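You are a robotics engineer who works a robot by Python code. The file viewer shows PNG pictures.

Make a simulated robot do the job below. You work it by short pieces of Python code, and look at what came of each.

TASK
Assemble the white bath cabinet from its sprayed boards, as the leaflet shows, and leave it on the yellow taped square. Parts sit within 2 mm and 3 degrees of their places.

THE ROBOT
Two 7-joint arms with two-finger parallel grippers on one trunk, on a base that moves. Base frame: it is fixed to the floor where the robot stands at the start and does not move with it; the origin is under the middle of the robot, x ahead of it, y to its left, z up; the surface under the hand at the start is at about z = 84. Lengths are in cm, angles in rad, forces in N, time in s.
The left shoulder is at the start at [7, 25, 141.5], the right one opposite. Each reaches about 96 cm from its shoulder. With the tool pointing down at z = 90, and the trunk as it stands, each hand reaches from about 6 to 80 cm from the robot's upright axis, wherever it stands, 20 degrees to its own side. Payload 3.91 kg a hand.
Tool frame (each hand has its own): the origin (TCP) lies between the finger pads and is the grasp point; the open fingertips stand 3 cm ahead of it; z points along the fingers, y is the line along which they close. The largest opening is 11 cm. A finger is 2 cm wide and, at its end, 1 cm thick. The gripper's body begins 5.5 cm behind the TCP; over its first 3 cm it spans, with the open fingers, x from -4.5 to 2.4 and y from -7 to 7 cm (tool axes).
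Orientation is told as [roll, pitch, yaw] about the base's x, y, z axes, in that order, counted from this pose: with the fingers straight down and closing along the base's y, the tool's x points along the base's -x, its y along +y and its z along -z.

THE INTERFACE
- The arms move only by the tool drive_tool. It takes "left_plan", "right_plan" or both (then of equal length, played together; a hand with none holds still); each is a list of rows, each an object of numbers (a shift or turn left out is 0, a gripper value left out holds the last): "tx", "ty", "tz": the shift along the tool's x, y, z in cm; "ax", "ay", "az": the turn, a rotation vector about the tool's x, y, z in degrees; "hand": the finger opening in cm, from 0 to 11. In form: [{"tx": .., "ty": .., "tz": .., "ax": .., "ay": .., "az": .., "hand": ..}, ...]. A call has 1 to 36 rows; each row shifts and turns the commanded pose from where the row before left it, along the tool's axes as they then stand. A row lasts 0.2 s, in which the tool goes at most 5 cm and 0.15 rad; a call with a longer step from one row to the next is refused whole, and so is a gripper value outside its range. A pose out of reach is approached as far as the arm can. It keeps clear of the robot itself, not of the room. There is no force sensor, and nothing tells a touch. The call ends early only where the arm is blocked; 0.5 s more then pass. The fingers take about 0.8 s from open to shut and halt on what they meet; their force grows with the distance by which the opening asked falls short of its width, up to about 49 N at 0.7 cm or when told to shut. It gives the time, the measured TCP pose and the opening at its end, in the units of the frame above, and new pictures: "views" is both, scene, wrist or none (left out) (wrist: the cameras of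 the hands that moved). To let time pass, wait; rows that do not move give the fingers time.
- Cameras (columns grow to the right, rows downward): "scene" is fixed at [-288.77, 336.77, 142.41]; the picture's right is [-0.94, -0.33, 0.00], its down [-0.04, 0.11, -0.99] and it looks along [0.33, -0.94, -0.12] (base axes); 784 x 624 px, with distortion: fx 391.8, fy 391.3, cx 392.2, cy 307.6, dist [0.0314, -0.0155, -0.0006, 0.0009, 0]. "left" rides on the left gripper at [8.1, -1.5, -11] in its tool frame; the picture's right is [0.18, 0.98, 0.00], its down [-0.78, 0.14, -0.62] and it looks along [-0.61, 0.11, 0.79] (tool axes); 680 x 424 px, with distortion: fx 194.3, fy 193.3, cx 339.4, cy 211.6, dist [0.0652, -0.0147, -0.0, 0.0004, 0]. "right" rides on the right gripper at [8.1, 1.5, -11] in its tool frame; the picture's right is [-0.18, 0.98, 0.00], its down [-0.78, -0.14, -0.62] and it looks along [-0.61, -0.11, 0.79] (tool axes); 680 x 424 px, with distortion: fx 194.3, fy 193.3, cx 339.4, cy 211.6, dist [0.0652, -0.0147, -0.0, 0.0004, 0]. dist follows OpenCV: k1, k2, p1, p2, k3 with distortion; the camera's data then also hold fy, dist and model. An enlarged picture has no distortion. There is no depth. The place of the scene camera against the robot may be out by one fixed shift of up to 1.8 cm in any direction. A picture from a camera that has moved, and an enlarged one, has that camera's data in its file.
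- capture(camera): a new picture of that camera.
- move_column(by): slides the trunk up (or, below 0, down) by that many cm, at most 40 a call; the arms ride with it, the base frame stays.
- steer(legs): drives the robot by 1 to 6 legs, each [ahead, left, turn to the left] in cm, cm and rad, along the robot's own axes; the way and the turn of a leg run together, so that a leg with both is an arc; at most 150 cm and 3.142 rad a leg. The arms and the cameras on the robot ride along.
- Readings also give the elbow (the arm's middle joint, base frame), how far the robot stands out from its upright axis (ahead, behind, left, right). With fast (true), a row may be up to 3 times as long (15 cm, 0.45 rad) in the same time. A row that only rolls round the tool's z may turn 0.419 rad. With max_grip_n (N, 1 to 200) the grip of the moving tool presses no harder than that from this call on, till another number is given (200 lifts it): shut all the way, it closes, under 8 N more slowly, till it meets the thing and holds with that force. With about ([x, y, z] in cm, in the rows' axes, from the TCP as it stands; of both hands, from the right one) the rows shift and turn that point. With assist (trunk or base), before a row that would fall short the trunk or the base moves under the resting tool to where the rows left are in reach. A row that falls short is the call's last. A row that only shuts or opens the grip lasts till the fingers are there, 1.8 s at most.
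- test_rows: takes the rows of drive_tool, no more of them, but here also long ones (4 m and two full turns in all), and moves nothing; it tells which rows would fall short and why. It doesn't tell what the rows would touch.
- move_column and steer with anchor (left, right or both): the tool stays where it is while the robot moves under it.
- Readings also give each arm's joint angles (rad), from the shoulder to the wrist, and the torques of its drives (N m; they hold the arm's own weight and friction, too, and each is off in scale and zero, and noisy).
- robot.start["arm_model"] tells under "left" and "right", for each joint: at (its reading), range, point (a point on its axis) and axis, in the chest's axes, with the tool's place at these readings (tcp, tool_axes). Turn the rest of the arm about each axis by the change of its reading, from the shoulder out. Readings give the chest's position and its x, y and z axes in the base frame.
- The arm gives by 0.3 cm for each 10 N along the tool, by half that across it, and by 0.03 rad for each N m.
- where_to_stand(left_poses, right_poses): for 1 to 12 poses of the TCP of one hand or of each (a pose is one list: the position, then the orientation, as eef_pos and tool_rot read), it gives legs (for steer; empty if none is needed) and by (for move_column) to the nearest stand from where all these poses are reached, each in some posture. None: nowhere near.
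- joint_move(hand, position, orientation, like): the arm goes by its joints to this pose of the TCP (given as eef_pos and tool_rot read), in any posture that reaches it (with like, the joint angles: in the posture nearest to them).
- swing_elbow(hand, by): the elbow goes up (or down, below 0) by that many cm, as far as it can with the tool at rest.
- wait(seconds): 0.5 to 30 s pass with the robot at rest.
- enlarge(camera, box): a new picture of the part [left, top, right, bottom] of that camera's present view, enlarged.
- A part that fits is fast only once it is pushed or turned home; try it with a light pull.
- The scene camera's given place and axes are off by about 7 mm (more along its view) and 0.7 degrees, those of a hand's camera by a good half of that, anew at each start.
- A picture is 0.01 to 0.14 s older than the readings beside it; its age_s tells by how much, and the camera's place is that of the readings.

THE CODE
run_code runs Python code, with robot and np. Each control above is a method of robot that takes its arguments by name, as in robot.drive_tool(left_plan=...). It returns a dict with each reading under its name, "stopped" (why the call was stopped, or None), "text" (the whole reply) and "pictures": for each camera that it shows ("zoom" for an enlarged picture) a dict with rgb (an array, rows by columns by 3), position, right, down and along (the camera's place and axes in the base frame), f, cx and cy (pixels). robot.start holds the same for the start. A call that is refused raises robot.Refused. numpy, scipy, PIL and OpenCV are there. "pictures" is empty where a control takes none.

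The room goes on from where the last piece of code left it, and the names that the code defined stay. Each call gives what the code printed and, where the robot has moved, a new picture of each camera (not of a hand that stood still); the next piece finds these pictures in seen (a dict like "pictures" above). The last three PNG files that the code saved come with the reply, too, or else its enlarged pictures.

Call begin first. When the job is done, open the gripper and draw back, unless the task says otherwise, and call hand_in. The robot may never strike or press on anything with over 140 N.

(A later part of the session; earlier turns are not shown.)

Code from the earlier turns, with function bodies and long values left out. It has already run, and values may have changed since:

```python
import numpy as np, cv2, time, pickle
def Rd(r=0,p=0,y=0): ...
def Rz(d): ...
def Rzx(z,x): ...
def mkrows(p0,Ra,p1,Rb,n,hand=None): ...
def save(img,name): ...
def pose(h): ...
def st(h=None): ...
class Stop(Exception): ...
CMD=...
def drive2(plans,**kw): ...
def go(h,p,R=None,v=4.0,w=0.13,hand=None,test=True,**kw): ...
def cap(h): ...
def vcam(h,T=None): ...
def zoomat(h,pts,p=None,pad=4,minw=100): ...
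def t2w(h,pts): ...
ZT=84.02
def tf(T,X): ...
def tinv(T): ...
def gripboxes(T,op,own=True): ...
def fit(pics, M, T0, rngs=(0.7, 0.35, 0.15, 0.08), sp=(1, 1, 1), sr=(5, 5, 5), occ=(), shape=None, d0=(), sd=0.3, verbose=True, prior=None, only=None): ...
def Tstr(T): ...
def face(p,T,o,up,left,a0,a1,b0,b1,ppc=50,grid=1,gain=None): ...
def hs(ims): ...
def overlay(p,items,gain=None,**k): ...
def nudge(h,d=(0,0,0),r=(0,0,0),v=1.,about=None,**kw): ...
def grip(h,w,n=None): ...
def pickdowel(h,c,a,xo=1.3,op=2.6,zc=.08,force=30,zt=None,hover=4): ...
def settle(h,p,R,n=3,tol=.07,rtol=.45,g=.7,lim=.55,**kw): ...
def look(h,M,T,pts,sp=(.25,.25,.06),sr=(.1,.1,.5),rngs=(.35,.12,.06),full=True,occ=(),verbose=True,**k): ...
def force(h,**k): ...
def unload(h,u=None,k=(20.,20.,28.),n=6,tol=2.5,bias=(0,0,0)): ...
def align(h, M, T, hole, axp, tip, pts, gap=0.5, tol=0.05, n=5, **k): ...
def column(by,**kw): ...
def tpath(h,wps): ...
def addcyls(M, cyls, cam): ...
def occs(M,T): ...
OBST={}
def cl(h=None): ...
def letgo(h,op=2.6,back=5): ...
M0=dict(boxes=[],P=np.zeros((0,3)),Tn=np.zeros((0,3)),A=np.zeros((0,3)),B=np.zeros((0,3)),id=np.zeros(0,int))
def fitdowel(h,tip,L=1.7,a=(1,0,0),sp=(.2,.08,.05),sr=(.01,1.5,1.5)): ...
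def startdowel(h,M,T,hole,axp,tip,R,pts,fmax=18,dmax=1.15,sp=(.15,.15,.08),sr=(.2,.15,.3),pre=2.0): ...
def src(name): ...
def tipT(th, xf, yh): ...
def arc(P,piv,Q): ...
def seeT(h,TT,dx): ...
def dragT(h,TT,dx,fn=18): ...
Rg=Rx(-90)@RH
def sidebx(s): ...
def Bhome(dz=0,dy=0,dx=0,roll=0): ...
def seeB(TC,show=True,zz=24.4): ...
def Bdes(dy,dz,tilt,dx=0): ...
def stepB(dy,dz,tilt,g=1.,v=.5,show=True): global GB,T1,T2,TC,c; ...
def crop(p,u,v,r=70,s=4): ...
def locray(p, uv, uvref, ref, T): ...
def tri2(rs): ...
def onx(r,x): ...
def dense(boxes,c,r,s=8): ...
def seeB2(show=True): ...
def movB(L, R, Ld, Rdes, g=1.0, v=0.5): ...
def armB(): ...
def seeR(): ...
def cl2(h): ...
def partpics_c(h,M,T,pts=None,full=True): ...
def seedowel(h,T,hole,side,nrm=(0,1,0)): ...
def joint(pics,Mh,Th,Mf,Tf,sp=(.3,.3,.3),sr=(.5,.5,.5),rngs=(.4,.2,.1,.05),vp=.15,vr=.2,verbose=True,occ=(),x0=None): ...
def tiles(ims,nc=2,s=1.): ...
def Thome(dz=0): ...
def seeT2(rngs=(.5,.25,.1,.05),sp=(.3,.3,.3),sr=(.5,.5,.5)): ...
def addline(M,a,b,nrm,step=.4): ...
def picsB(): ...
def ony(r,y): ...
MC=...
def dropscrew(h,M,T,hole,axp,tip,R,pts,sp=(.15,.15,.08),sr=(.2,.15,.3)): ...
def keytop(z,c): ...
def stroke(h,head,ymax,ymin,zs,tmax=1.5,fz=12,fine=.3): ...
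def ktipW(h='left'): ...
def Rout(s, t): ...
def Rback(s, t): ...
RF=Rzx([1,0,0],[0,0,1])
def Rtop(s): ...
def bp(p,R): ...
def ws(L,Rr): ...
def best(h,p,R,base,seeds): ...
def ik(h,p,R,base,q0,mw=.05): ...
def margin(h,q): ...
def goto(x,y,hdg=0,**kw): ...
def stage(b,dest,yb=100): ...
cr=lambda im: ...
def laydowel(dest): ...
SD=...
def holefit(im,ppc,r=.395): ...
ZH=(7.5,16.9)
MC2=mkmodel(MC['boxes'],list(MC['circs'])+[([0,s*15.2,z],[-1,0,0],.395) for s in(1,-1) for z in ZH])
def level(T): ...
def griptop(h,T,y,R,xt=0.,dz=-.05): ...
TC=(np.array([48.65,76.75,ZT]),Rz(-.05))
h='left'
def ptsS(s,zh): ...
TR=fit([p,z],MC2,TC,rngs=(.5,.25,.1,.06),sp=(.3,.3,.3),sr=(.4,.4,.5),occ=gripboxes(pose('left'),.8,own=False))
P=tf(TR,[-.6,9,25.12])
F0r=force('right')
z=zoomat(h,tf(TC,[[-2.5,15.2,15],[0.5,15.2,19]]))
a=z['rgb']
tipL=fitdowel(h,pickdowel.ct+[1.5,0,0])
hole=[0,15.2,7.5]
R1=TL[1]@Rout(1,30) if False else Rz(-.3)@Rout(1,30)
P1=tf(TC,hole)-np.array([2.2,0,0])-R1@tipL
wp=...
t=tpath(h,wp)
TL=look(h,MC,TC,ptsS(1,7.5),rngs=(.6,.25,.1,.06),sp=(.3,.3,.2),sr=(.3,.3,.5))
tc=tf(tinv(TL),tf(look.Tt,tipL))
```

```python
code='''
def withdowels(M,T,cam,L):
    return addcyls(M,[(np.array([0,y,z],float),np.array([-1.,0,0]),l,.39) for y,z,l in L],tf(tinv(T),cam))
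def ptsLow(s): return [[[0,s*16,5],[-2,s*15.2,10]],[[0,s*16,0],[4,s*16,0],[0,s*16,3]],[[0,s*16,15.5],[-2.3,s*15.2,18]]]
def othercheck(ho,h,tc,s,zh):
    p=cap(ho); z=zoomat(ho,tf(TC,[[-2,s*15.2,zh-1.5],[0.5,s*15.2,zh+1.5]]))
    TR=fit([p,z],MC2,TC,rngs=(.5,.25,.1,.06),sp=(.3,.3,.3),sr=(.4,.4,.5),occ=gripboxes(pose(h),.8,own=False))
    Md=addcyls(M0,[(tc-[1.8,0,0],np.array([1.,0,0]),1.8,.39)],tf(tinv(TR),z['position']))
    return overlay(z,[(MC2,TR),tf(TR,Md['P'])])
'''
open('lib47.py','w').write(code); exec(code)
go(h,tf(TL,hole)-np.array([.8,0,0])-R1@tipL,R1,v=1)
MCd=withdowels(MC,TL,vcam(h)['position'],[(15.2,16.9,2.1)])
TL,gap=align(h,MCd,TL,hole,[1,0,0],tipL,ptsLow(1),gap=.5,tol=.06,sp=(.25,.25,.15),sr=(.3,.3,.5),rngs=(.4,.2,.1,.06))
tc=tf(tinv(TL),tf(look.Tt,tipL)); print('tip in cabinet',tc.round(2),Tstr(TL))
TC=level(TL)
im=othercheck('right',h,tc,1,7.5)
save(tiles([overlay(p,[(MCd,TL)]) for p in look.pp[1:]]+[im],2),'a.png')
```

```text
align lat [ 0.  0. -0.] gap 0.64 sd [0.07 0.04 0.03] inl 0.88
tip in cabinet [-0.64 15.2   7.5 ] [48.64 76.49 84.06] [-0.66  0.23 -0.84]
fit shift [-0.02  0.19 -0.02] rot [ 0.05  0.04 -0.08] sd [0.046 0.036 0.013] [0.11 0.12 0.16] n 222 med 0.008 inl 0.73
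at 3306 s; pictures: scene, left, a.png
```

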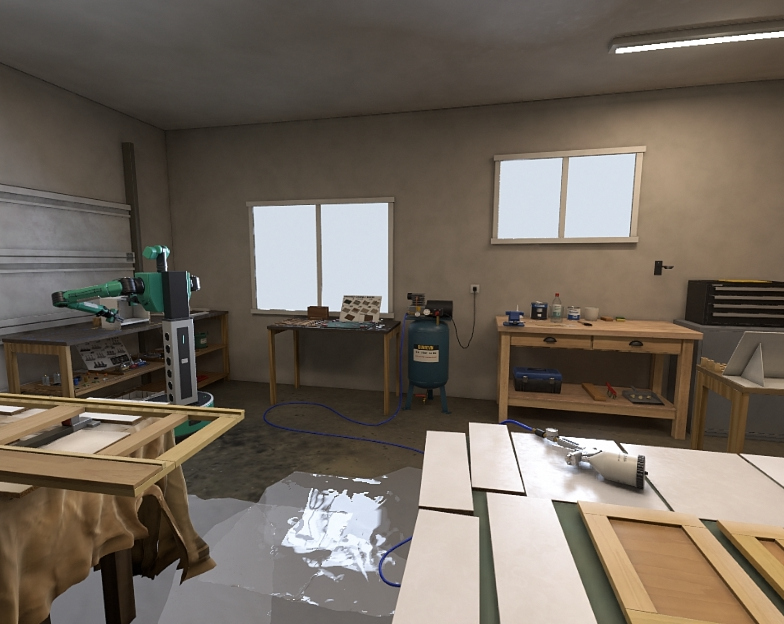

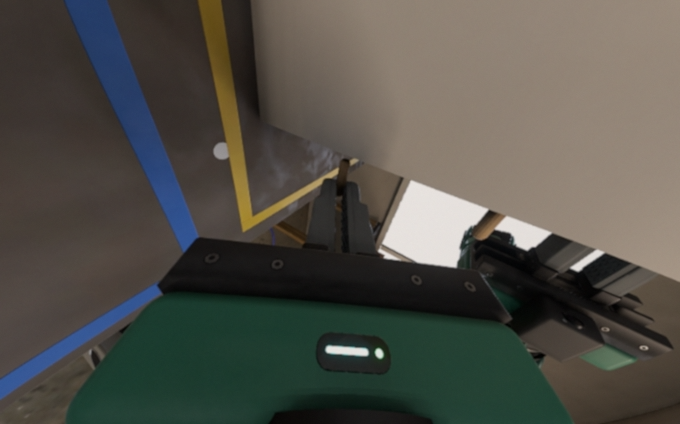

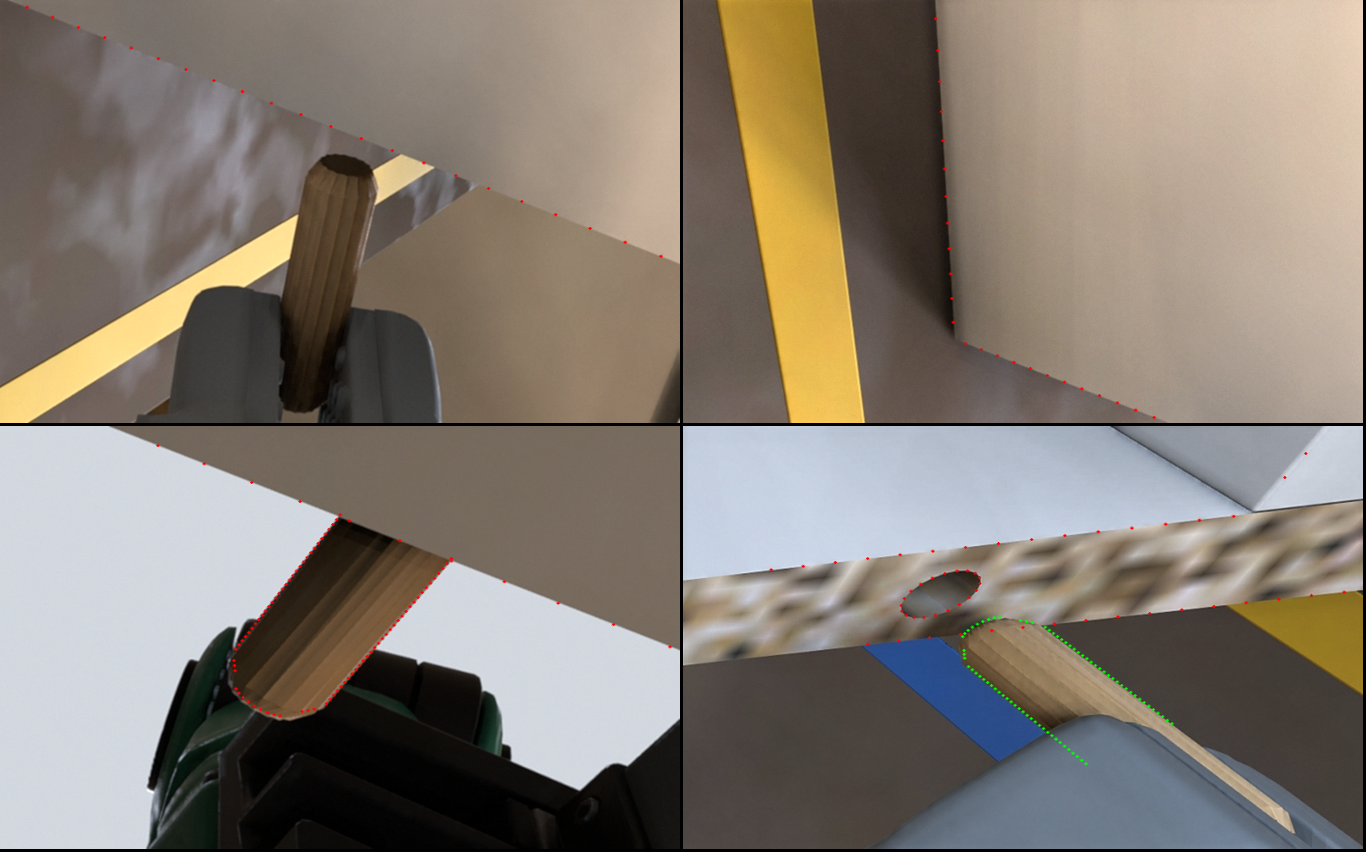

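```python
MCd=withdowels(MC,TL,vcam(h)['position'],[(15.2,16.9,2.18)])
TL=startdowel(h,MCd,TL,hole,[1,0,0],tipL,R1,ptsLow(1),fmax=17,dmax=1.5,sp=(.2,.2,.15),sr=(.3,.3,.5),pre=0)
print(force('right'),force('left'),Tstr(TL))
z=zoomat('right',tf(TC,[[-2.5,15.2,6],[0.5,15.2,9]]))
save(hs([overlay(look.pp[1],[(MC,TL)]),z['rgb']]),'a.png')
```

```text
align lat [0.   0.01 0.  ] gap 0.64 sd [0.06 0.04 0.02] inl 0.94
  align lat [ 0.    0.04 -0.01] gap 0.21 sd [0.06 0.04 0.02] inl 0.91
-0.22:-1 0.02:-0 0.11:0 0.29:2 0.43:4 0.64:6 0.55:7 0.79:8 0.90:10 1.07:13 1.24:12 1.48:13 1.60:15 depth 1.07 [ 0.   -0.14  0.  ] [15.2 -0.5 -2.9]
[-5.1 -0.2  1.4] [ 0.8  1.9 -1.7] [49.09 76.64 84.18] [-0.91  0.31 -1.75]
at 3314 s; pictures: scene, left, a.png
```

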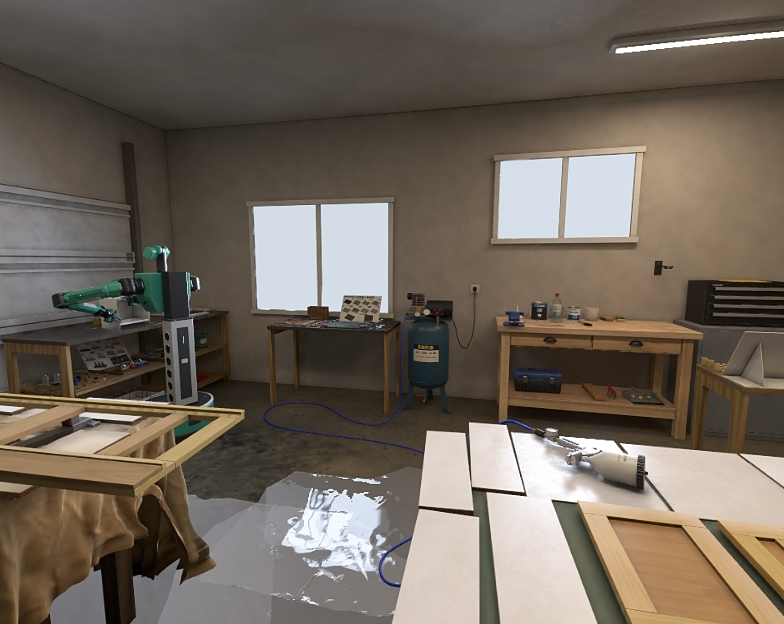

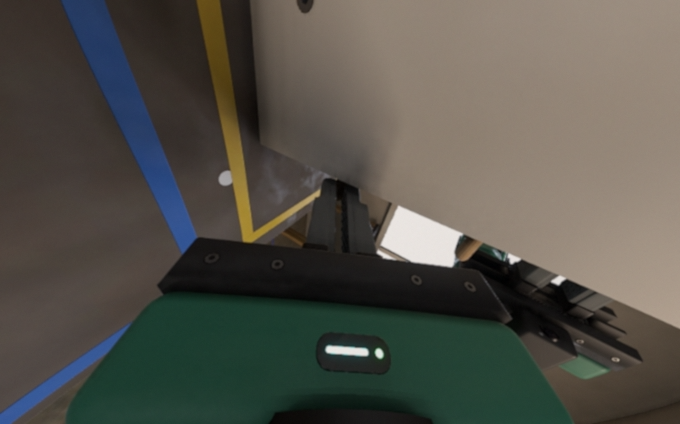

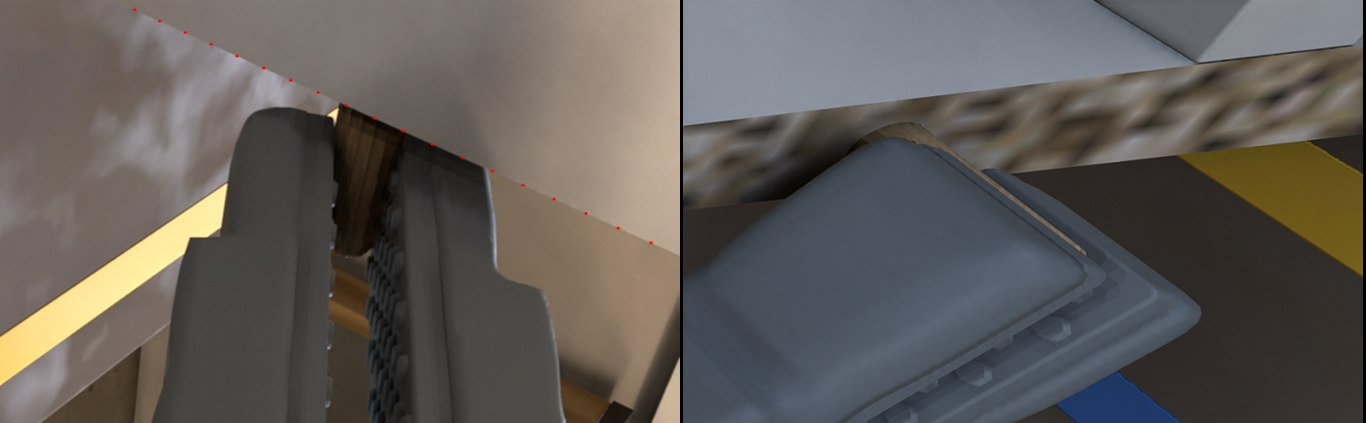

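```python
print(unload('right',[1,0,0],bias=F0r), unload('left',None))
letgo('left',2.6,7)
grip('right',4.5); nudge('right',(-7,0,0),v=2)
go('right',tf(TC,[-9,15,14]),TC[1]@Rg); cl()
p=cap('right'); zs=[zoomat('right',tf(TC,[[-2.5,15.2,zc-2.5],[0,15.2,zc+2.5]])) for zc in(2,7.5,16.9,24.4)]
T=fit([p]+zs,MC,TC,rngs=(.6,.3,.12,.06),sp=(.3,.3,.2),sr=(.3,.3,1.5)); print(Tstr(T))
pl=cap('left'); T2=fit([p,pl]+zs,MC,T,rngs=(.3,.12,.06),sp=(.3,.3,.2),sr=(.2,.2,1.5)); print(Tstr(T2))
save(tiles([overlay(p,[(MC,T2)]),overlay(pl,[(MC,T2)]),zs[1]['rgb'],zs[2]['rgb']],2),'a.png')
```

```text
[-4.5 -1.4  0.3] [-1.7  3.5  2.2]
 clear left {'bench': 9.5, 'wall': 41.0, 'tools': 36.6, 'cab': 9.1} arms 11.6
 clear right {'bench': 8.1, 'wall': 64.9, 'tools': 47.5, 'cab': 14.6} arms 11.6
fit shift [ 0.19  0.35 -0.02] rot [-0.02  0.08  0.04] sd [0.02  0.013 0.006] [0.03 0.07 0.09] n 557 med 0.010 inl 0.89 
[48.81 76.82 84.01] [-0.02  0.08 -0.8 ]
fit shift [ 0.04 -0.04  0.02] rot [-0.01  0.02 -0.02] sd [0.04  0.036 0.035] [0.06 0.06 0.1 ] n 674 med 0.008 inl 0.90 
[48.84 76.78 84.04] [-0.03  0.11 -0.82]
at 3326 s; pictures: scene, right, left, a.png
```

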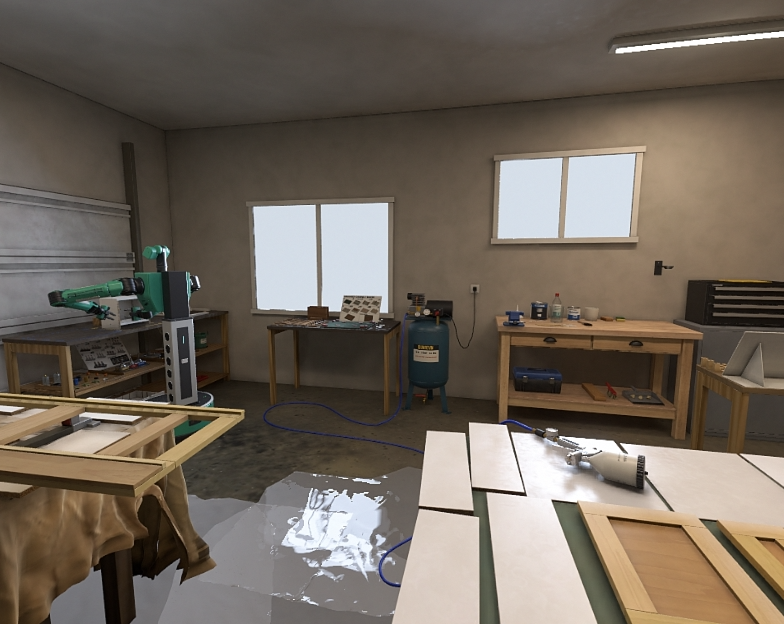

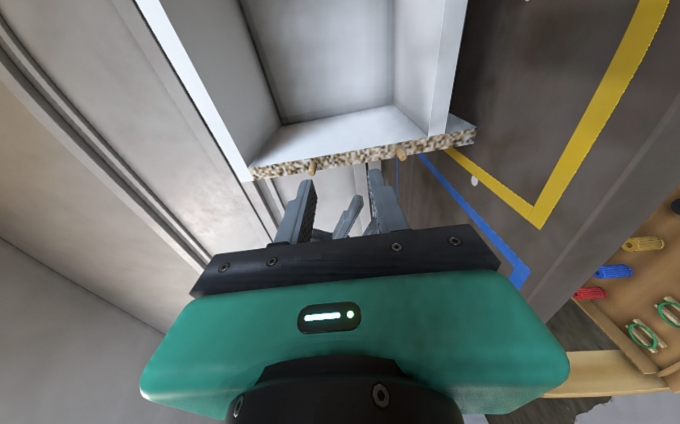

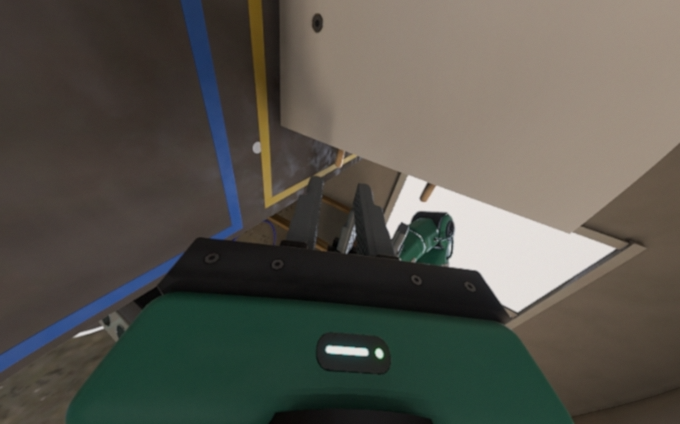

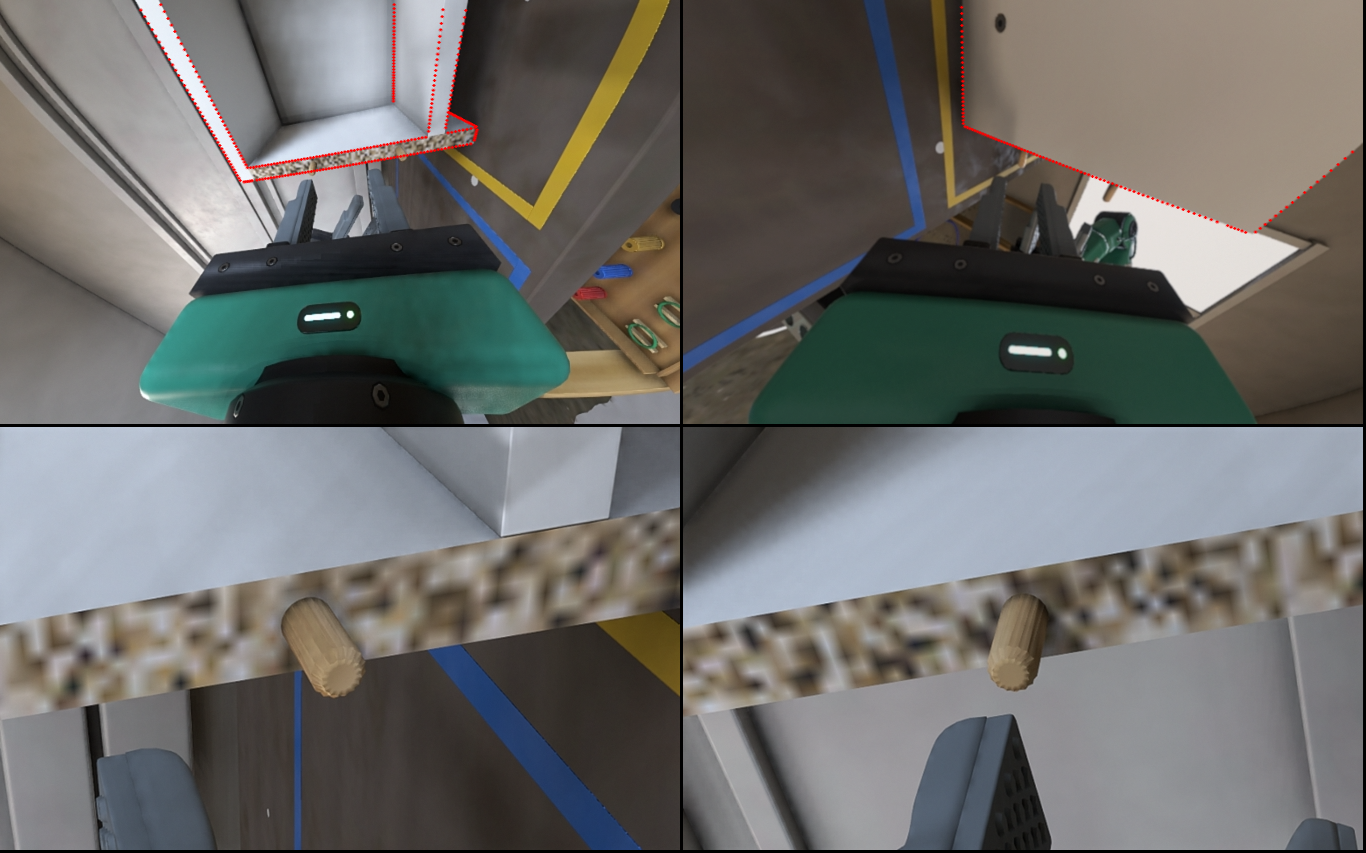

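```python
TC=level(T2); OBST['cab']=occs(MC,TC)
code='''
def bracepose(T,s,zh,gap,t=25,out=0):
    R=T[1]@Rout(s,t); c=tf(T,[18+1+gap,s*15.2,zh]); return c-R[:,2]*(1.6+out),R
'''
open('lib48.py','w').write(code); exec(code)
h='left'
P,R=bracepose(TC,1,16.9,1.2,t=20); P0,_=bracepose(TC,1,16.9,1.2,t=20,out=6)
print(tpath(h,[(CMD[h][0]+[0,1,7],R),(P0,R),(P,R)]))
print(tpath('right',[(tf(TC,[-9,15.2,17.4]),TC[1]@RF),(tf(TC,[5,15.2,17.4]),TC[1]@RF),(tf(TC,[-9,15.2,8]),TC[1]@RF),(tf(TC,[5,15.2,8]),TC[1]@RF)]))
go(h,CMD[h][0]+[0,1,7],R,hand=0); go(h,P0,R); cl(h)
p=cap(h); T=fit([p],MC,TC,rngs=(.6,.3,.12,.06),sp=(.3,.3,.2),sr=(.3,.3,.5)); print(Tstr(T)); a=overlay(p,[(MC,T)])
go(h,P,R,v=1.5); cl(h); st(h); print(force(h))
p=cap(h)
save(hs([a,overlay(p,[(MC,T)])]),'a.png')
```

```text
every row is in reach
every row is in reach
 clear left {'bench': 15.4, 'wall': 19.1, 'tools': 27.0, 'cab': 9.6} arms 29.1
fit shift [-0.01 -0.05  0.01] rot [-0.01 -0.14 -0.38] sd [0.014 0.02  0.014] [0.07 0.07 0.04] n 579 med 0.022 inl 0.84 
[48.86 76.8  84.  ] [-0.   -0.14 -1.2 ]
 clear left {'bench': 13.1, 'wall': 19.3, 'tools': 21.7, 'cab': 4.0} arms 28.2
left pos [ 69.27  93.26 101.28] rpy [ 69.8   0.  179.4] open 0.0 q [ 1.06  0.71 -1.06  1.23  2.25 -0.88 -2.81] elb [ 41. 136. 109.]
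chest [ -8.  100.7 122.8] head -19.9 t 3330.2 stopped None
[-1.2  1.3  0.3]
at 3330 s; pictures: scene, left, a.png
```

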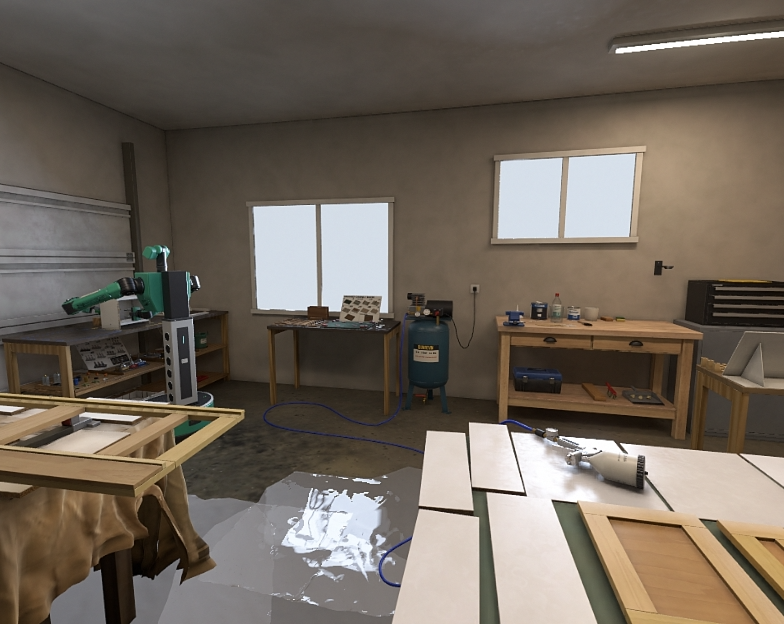

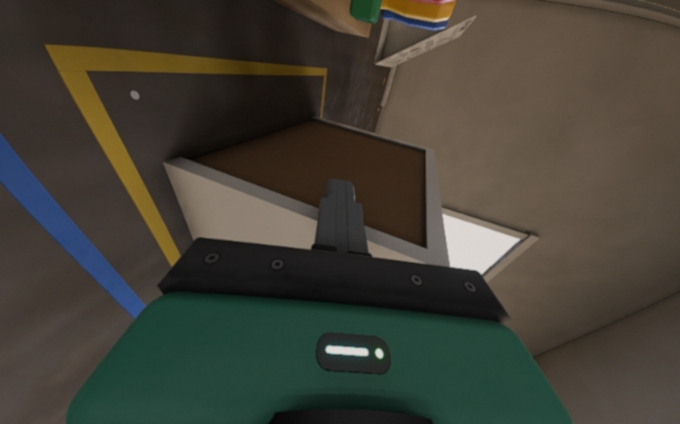

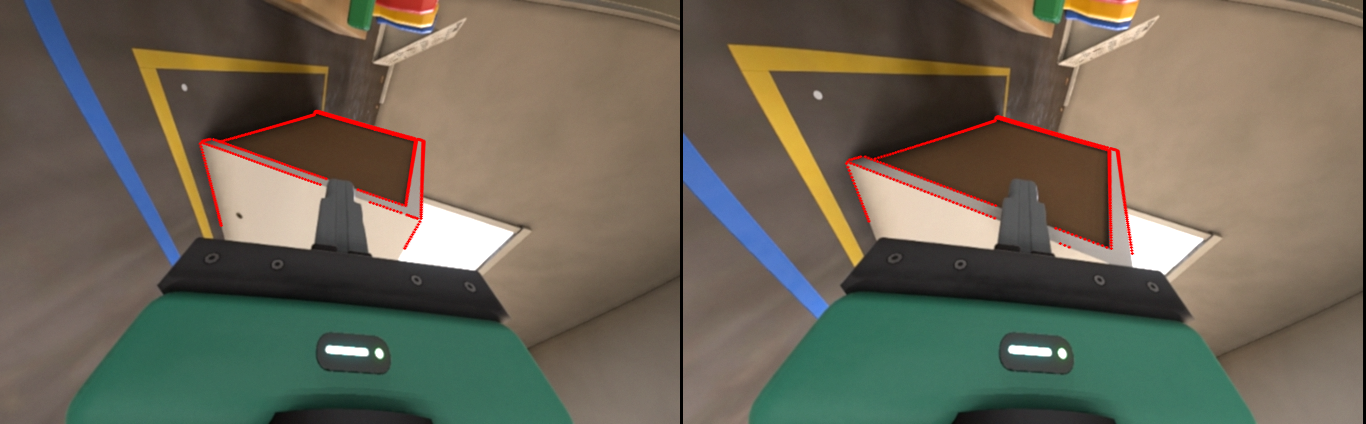

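```python
code='''
def nudge2(D):
    plans={}
    for h,d in D.items():
        p,R=CMD[h]; plans[h]=mkrows(p,R,p+np.array(d,float),R,1)
    return drive2(plans)
BPT=np.array([-1,0,1.6])
def brace(hb,T,s,zh,t=22):
    u=T[1][:,0]; P,R=bracepose(T,s,zh,.55,t); settle(hb,P,R,v=2,n=2,tol=.1); F0=force(hb,at=BPT); out=[]
    for i in range(8):
        nudge(hb,-u*.15); F=(force(hb,at=BPT)-F0)@-u; g=tf(tinv(T),t2w(hb,BPT))[0]-18; out.append('%.2f:%.0f'%(g,F))
        if F>2.2 or g<-.25: break
    print('brace',' '.join(out)); brace.F0=F0; brace.p=t2w(hb,BPT)
def bracepress(hp,hb,T,mouth,pt,fmax=52,smin=.3,lim=7,step=.3,Fp0=None,back=True):
    u=T[1][:,0]; F0=force(hp,at=pt) if Fp0 is None else Fp0; b0=brace.p; c0=CMD[hb][0].copy(); out=[]; db=0; n=0
    for i in range(int(lim/step)):
        nudge2({hp:u*step,hb:-u*np.clip(db*.7,0,.25)}); n+=1
        F=force(hp,at=pt)-F0; Fb=force(hb,at=BPT)-brace.F0; db=(t2w(hb,BPT)-b0)@u; s=-(t2w(hp,pt)-mouth)@u+db
        out.append('%.2f:%.0f/%.0f'%(s,F@u,-Fb@u))
        if F@u>fmax or -Fb@u>fmax+8 or s<smin or np.linalg.norm(F-u*(F@u))>18 or db>1.2: break
    print(' '.join(out),F,Fb,'db %.2f'%db); bracepress.pic=cap(hb)
    if back:
        e=c0-CMD[hb][0]; k=max(F@u,10)*.055
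        for j in range(4): nudge2({hp:-u*k/4,hb:e/4})
    return s,F@u
def palm2(hp,hb,T,s,zh,out0=2.3,xo=-.5,**k):
    u=T[1][:,0]; R=T[1]@RF; pt=np.array([xo,0,-5.5]); mouth=tf(T,[0,s*15.2,zh])
    go(hp,mouth-u*13-R@pt,R,hand=5); cl(); settle(hp,mouth-u*(out0+.5)-R@pt,R,v=2,n=2,tol=.12)
    r=bracepress(hp,hb,T,mouth,pt,**k); nudge(hp,-u*1.5,v=.6); go(hp,mouth-u*14-R@pt,R,v=2.5); return r
'''
open('lib49.py','w').write(code); exec(code)
TC=(TC[0],Rz(-.9))
brace('left',TC,1,16.9,t=20)
go('right',tf(TC,[-9,15.2,17.4]),TC[1]@RF,hand=5); st('right'); cl()
```

```text
brace 0.57:0 0.38:0 0.33:1 0.22:1 -0.05:2 -0.04:5
right pos [ 40.32  92.12 101.26] rpy [  69.    89.5 -111.9] open 4.97 q [ 1.48  0.08 -2.16  2.1  -0.3  -1.79 -1.12] elb [ 27.  60. 118.]
chest [ -8.  100.8 123. ] head -19.9 t 3337.6 stopped None
 clear left {'bench': 13.5, 'wall': 20.7, 'tools': 22.4, 'cab': 3.8} arms 26.4
 clear right {'bench': 13.5, 'wall': 64.6, 'tools': 46.9, 'cab': 14.8} arms 26.4
at 3338 s; pictures: scene, right, left
```

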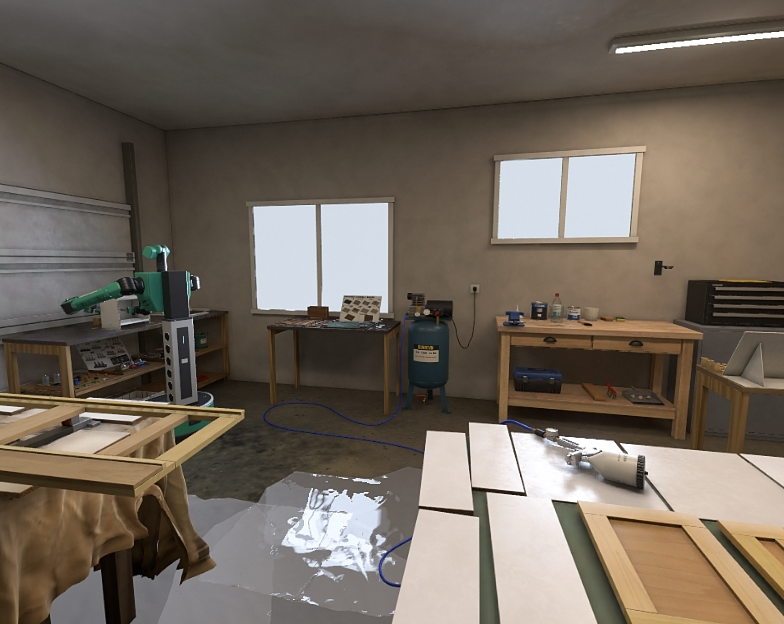

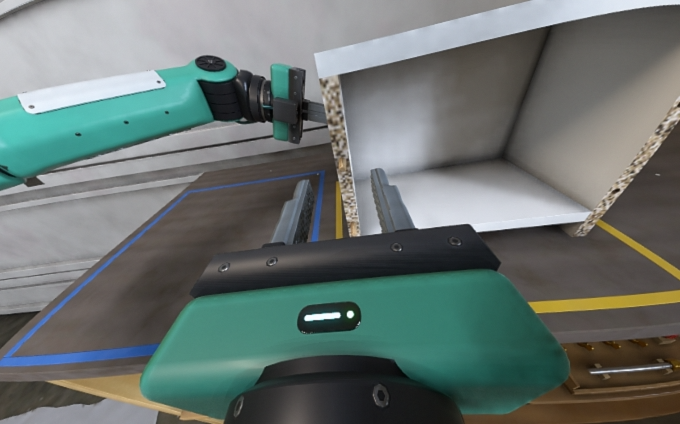

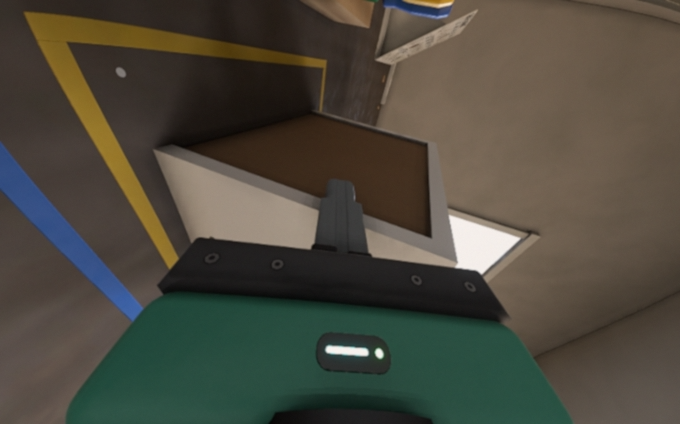

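```python
r=palm2('right','left',TC,1,16.9,out0=2.3); print(r, force('left',at=BPT))
p=cap('right'); T=fit([p],MC,TC,rngs=(.6,.3,.12,.06),sp=(.3,.3,.2),sr=(.3,.3,1.5)); print(Tstr(T))
z=zoomat('right',tf(T,[[-2.5,15.2,19],[0,15.2,6]]))
save(hs([bracepress.pic['rgb'],z['rgb']]),'a.png')
```

```text
clear left {'bench': 13.5, 'wall': 20.7, 'tools': 22.4, 'cab': 3.8} arms 26.6
 clear right {'bench': 13.1, 'wall': 63.1, 'tools': 45.4, 'cab': 13.3} arms 26.6
2.23:2/4 2.12:1/3 2.10:8/4 2.37:13/8 2.22:18/14 1.99:18/18 1.79:26/24 1.63:29/28 1.52:31/27 1.29:35/29 1.18:38/36 0.98:42/38 0.91:45/41 0.91:51/47 0.71:58/54 [57.6  0.4 -1.7] [-53.6   2.6   6. ] db 0.21
(np.float64(0.7071739812210525), np.float64(57.586611104018914)) [-4.4  0.4 -0.2]
fit shift [ 0.01  0.22 -0.09] rot [ 0.04 -0.12  0.74] sd [0.06  0.033 0.02 ] [0.04 0.11 0.26] n 392 med 0.020 inl 0.70 
[48.87 76.89 83.91] [ 0.05 -0.12 -0.16]
at 3354 s; pictures: scene, right, a.png
```

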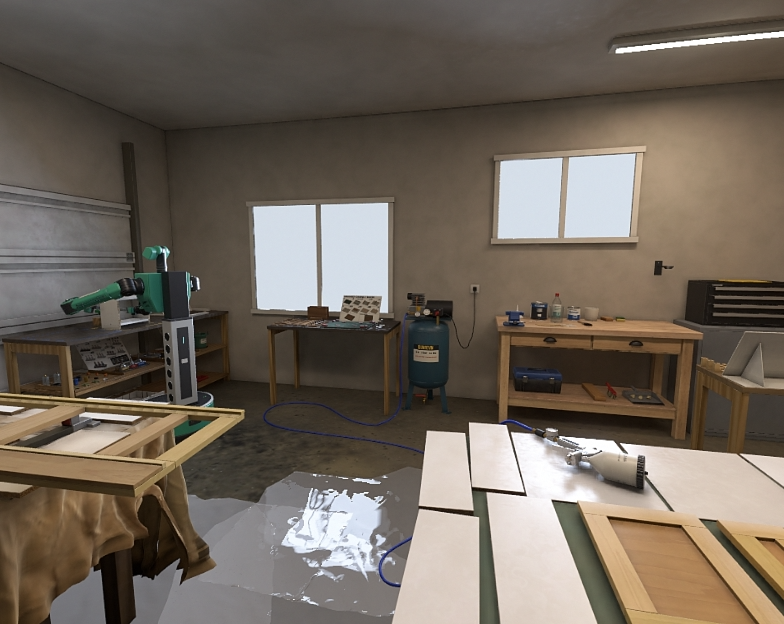

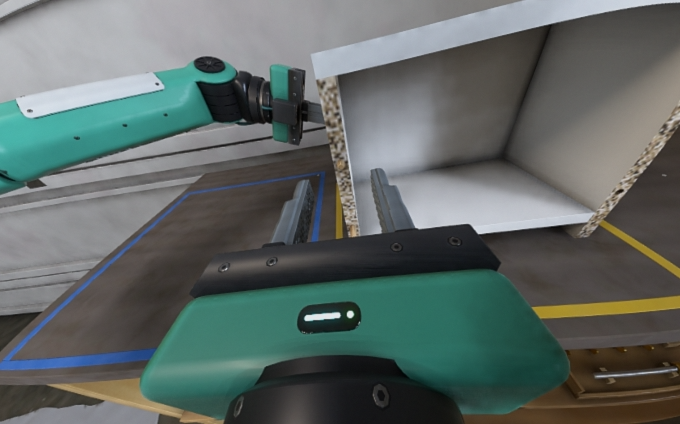

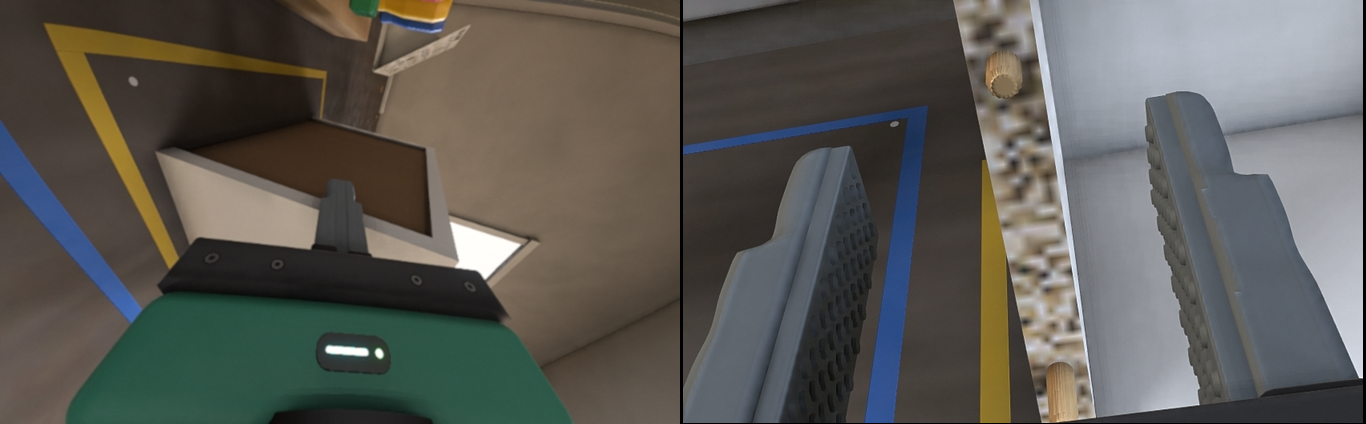

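```python
nudge('left',(0.9,0,0))
P,R=bracepose(TC,1,7.5,1.0,t=25); go('left',P,R,v=2.5); cl('left')
go('right',tf(TC,[-9,15.2,8]),TC[1]@RF,hand=5); cl('right')
p=cap('right'); pl=cap('left'); T=fit([p,pl],MC,TC,rngs=(.5,.25,.12,.06),sp=(.3,.3,.1),sr=(.2,.2,1)); print(Tstr(T)); TC=level(T)
save(hs([overlay(p,[(MC,T)]),overlay(pl,[(MC,T)])]),'a.png'); st()
```

```text
clear left {'bench': 4.8, 'wall': 19.4, 'tools': 18.9, 'cab': 3.2} arms 25.0
 clear right {'bench': 5.2, 'wall': 64.5, 'tools': 46.6, 'cab': 14.7} arms 28.0
fit shift [ 0.07  0.15 -0.02] rot [-0.19  0.21  0.61] sd [0.035 0.033 0.034] [0.06 0.06 0.05] n 870 med 0.025 inl 0.76 
[48.87 76.79 84.03] [-0.19  0.2  -0.29]
left pos [69.24 93.23 91.85] rpy [ 65.    0.1 179.2] open 0.0 q [ 1.    0.65 -1.11  1.12  2.22 -0.87 -2.92] elb [ 41. 134. 106.]
right pos [40.22 92.05 92.01] rpy [123.4  89.9 -57.4] open 4.97 q [ 1.21  0.14 -2.15  1.93 -0.56 -1.69 -1.17] elb [ 23.  59. 108.]
chest [ -8.  100.9 122.7] head -19.9 t 3357.0 stopped None
at 3357 s; pictures: scene, right, left, a.png
```

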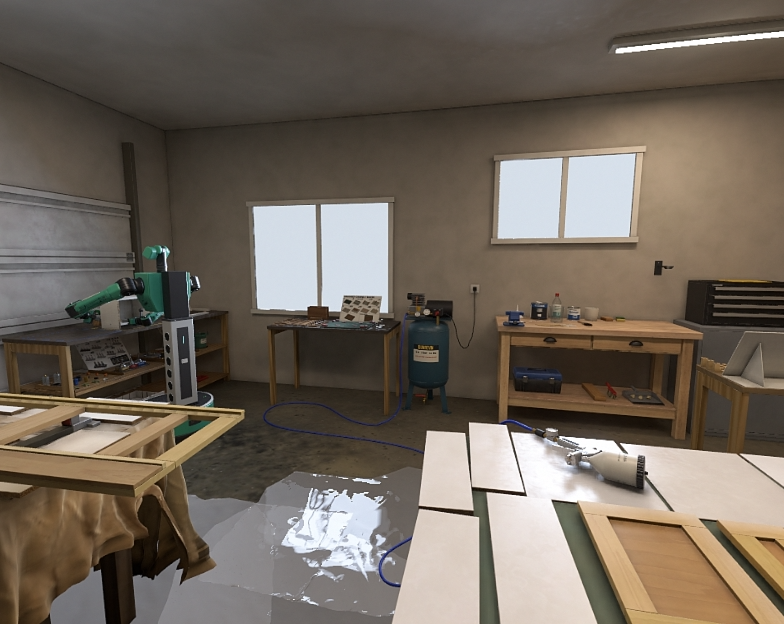

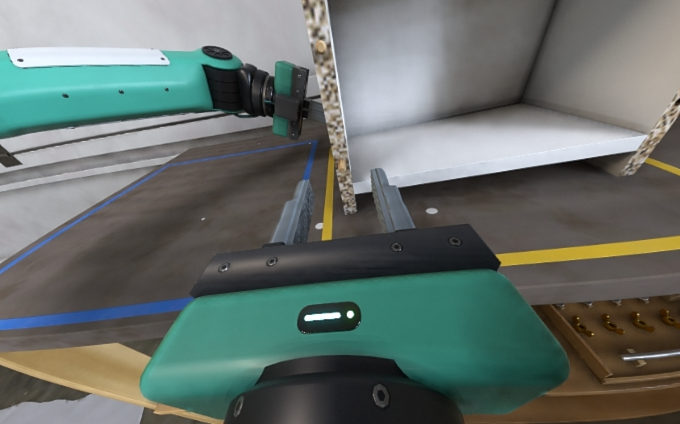

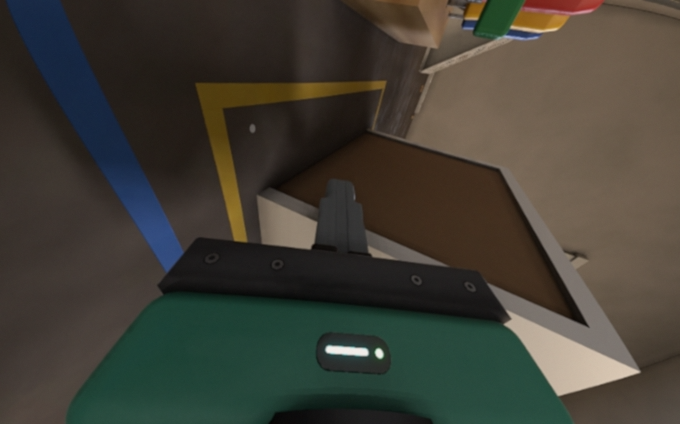

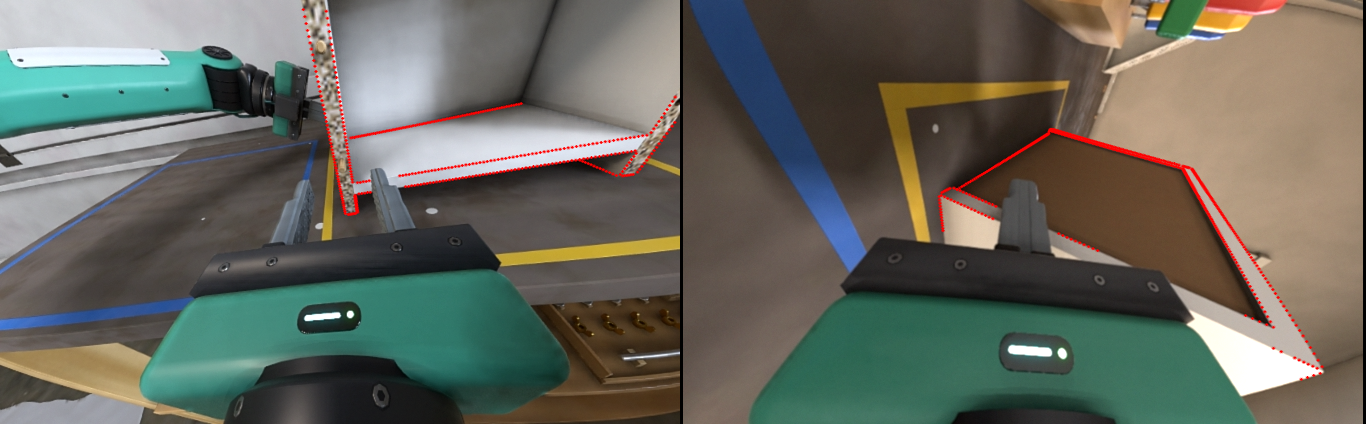

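```python
brace('left',TC,1,7.5,t=25)
r=palm2('right','left',TC,1,7.5,out0=2.1,fmax=50); print(r, force('left',at=BPT))
nudge('left',(1.0,0,0)); nudge('left',-CMD['left'][1][:,2]*6,v=2)
R=TC[1]@Rout(1,10); go('left',tf(TC,[-5,25,13]),R); cl()
p=cap('left'); zs=[zoomat('left',tf(TC,[[-2.5,15.2,zc-2],[1,16,zc+2]])) for zc in(1,7.5,16.9,25)]
T=fit([p]+zs,MC,TC,rngs=(.6,.3,.12,.06),sp=(.3,.3,.2),sr=(.3,.3,.5)); print(Tstr(T))
save(hs([p['rgb']]+[face(z,T,[0,15.2,zc],[0,0,1],[-1,0,0],-1,1,-.6,2.2,ppc=120,grid=.2) for z,zc in zip(zs[1:3],ZH)]),'a.png')
```

```text
brace 0.38:-1 0.06:-0 0.02:-0 -0.03:3
 clear left {'bench': 5.0, 'wall': 20.8, 'tools': 19.8, 'cab': 3.3} arms 27.3
 clear right {'bench': 4.5, 'wall': 63.2, 'tools': 45.2, 'cab': 13.3} arms 27.3
2.19:2/2 2.15:9/3 2.12:14/6 2.22:14/9 2.11:18/15 1.94:22/19 1.74:26/23 1.42:29/30 1.38:33/34 1.16:40/33 1.02:41/35 0.91:43/41 0.86:52/44 [52.3  3.  -8.8] [-43.8  -0.1   5.3] db 0.24
(np.float64(0.8646020979493332), np.float64(52.28396076409476)) [-3.9 -0.7  0.8]
 clear left {'bench': 7.3, 'wall': 44.4, 'tools': 40.2, 'cab': 14.2} arms 11.4
 clear right {'bench': 5.1, 'wall': 64.3, 'tools': 46.3, 'cab': 14.4} arms 11.4
fit shift [-0.03  0.02  0.07] rot [ 0.01 -0.06  0.49] sd [0.067 0.035 0.031] [0.29 0.06 0.25] n 216 med 0.006 inl 0.99 
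[48.85 76.74 84.08] [ 0.01 -0.06  0.19]
at 3380 s; pictures: scene, right, left, a.png
```

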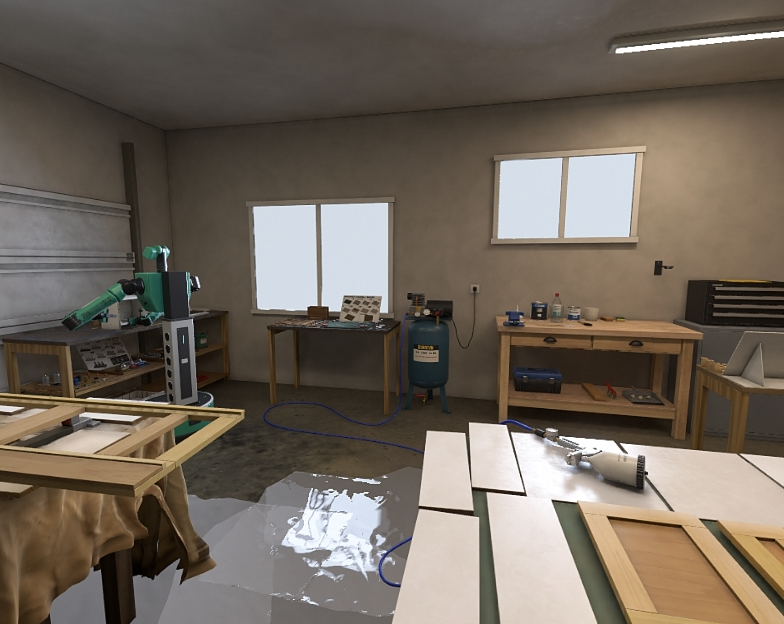

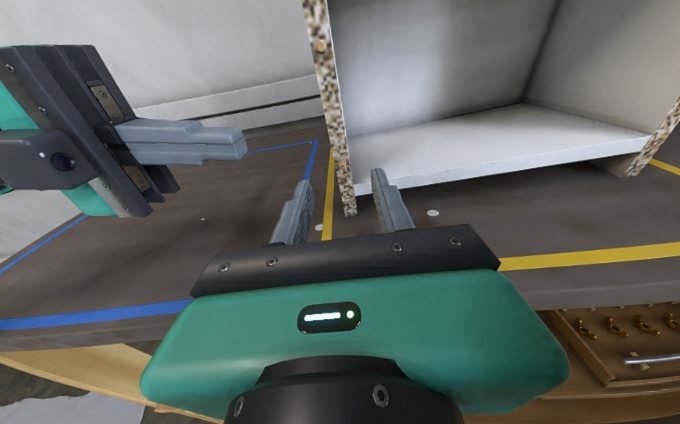

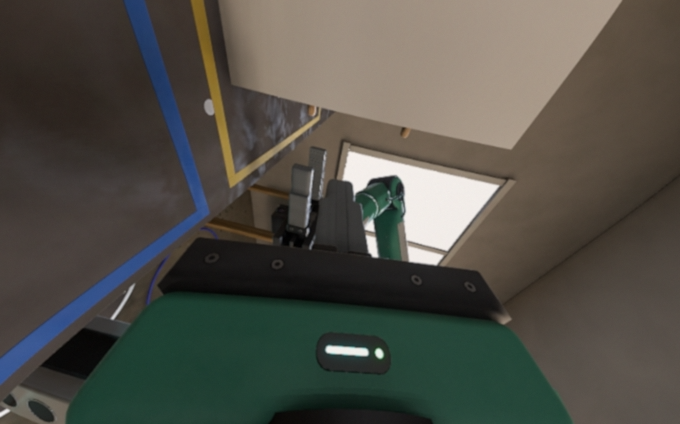

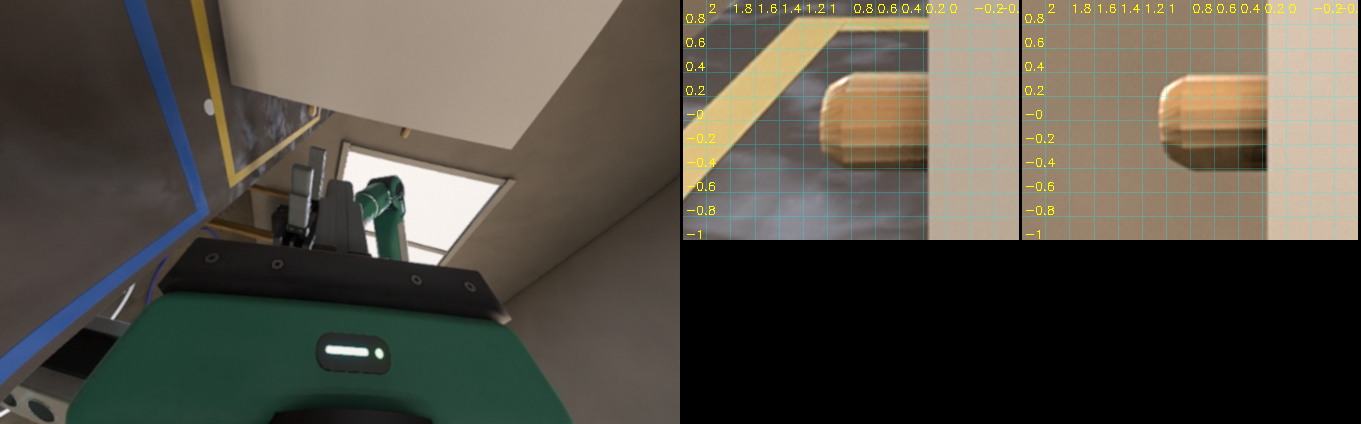

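```python
TC=(np.array([48.87,76.79,ZT]),Rz(-.2)); OBST['cab']=occs(MC,TC)
go('left',np.array([42,108,106.]),Rout(1,25)); go('left',np.array([40,110,118.]),Rout(1,30)); st('left')
h='right'
go(h,np.array([36,80,102.]),Rg); go(h,np.array([35,76,110.]),Rzx([1,0,0],[0,-.7,-.7])); go(h,np.array([34,70,112.]),Rd(0,-45,-20)); go(h,np.array([32,62,112.]),Rd(0,0,-20)); cl(); st(h)
column(12); cl()
goto(-2,50,0); cl(); st()
```

```text
left pos [ 39.95 110.1  117.84] rpy [  60.2   -0.2 -179.9] open 0.0 q [ 0.35  1.58 -0.19  2.35  2.26 -0.76 -2.23] elb [ 22. 159. 123.]
chest [ -8.2 100.9 122.7] head -19.9 t 3383.5 stopped None
 clear left {'bench': 31.1, 'wall': 49.0, 'tools': 55.4, 'cab': 25.9} arms 37.0
 clear right {'bench': 33.6, 'wall': 61.2, 'tools': 47.6, 'cab': 14.0} arms 37.0
right pos [ 32.07  61.89 112.09] rpy [  0.2   0.1 -19.9] open 4.97 q [ 1.39  0.84 -1.1   2.    1.6  -1.92  1.14] elb [  6.  39. 118.]
chest [ -8.3 100.8 122.5] head -19.9 t 3393.2 stopped None
chest z 134.54 None
 clear left {'bench': 43.0, 'wall': 49.0, 'tools': 61.3, 'cab': 31.7} arms 37.0
 clear right {'bench': 45.5, 'wall': 61.1, 'tools': 52.4, 'cab': 22.9} arms 37.0
base [-2.144 49.226 -0.354] None
base [-2.256 49.321 -0.006] None
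 clear left {'bench': 43.2, 'wall': 52.0, 'tools': 48.2, 'cab': 20.0} arms 37.0
 clear right {'bench': 40.2, 'wall': 27.9, 'tools': 46.7, 'cab': 34.4} arms 37.0
left pos [ 40.82  74.2  129.89] rpy [  60.    -0.3 -160.3] open 0.0 q [ 0.43  1.58 -0.27  2.35  2.26 -0.76 -2.24] elb [  7. 114. 135.]
right pos [ 49.73  26.23 123.8 ] rpy [-0.   0.1 -0.3] open 4.97 q [ 1.39  0.84 -1.11  2.    1.6  -1.92  1.14] elb [ 33.  -4. 131.]
chest [ -1.3  49.3 134.6] head -0.3 t 3399.9 stopped None
at 3400 s; pictures: scene, right, left
```

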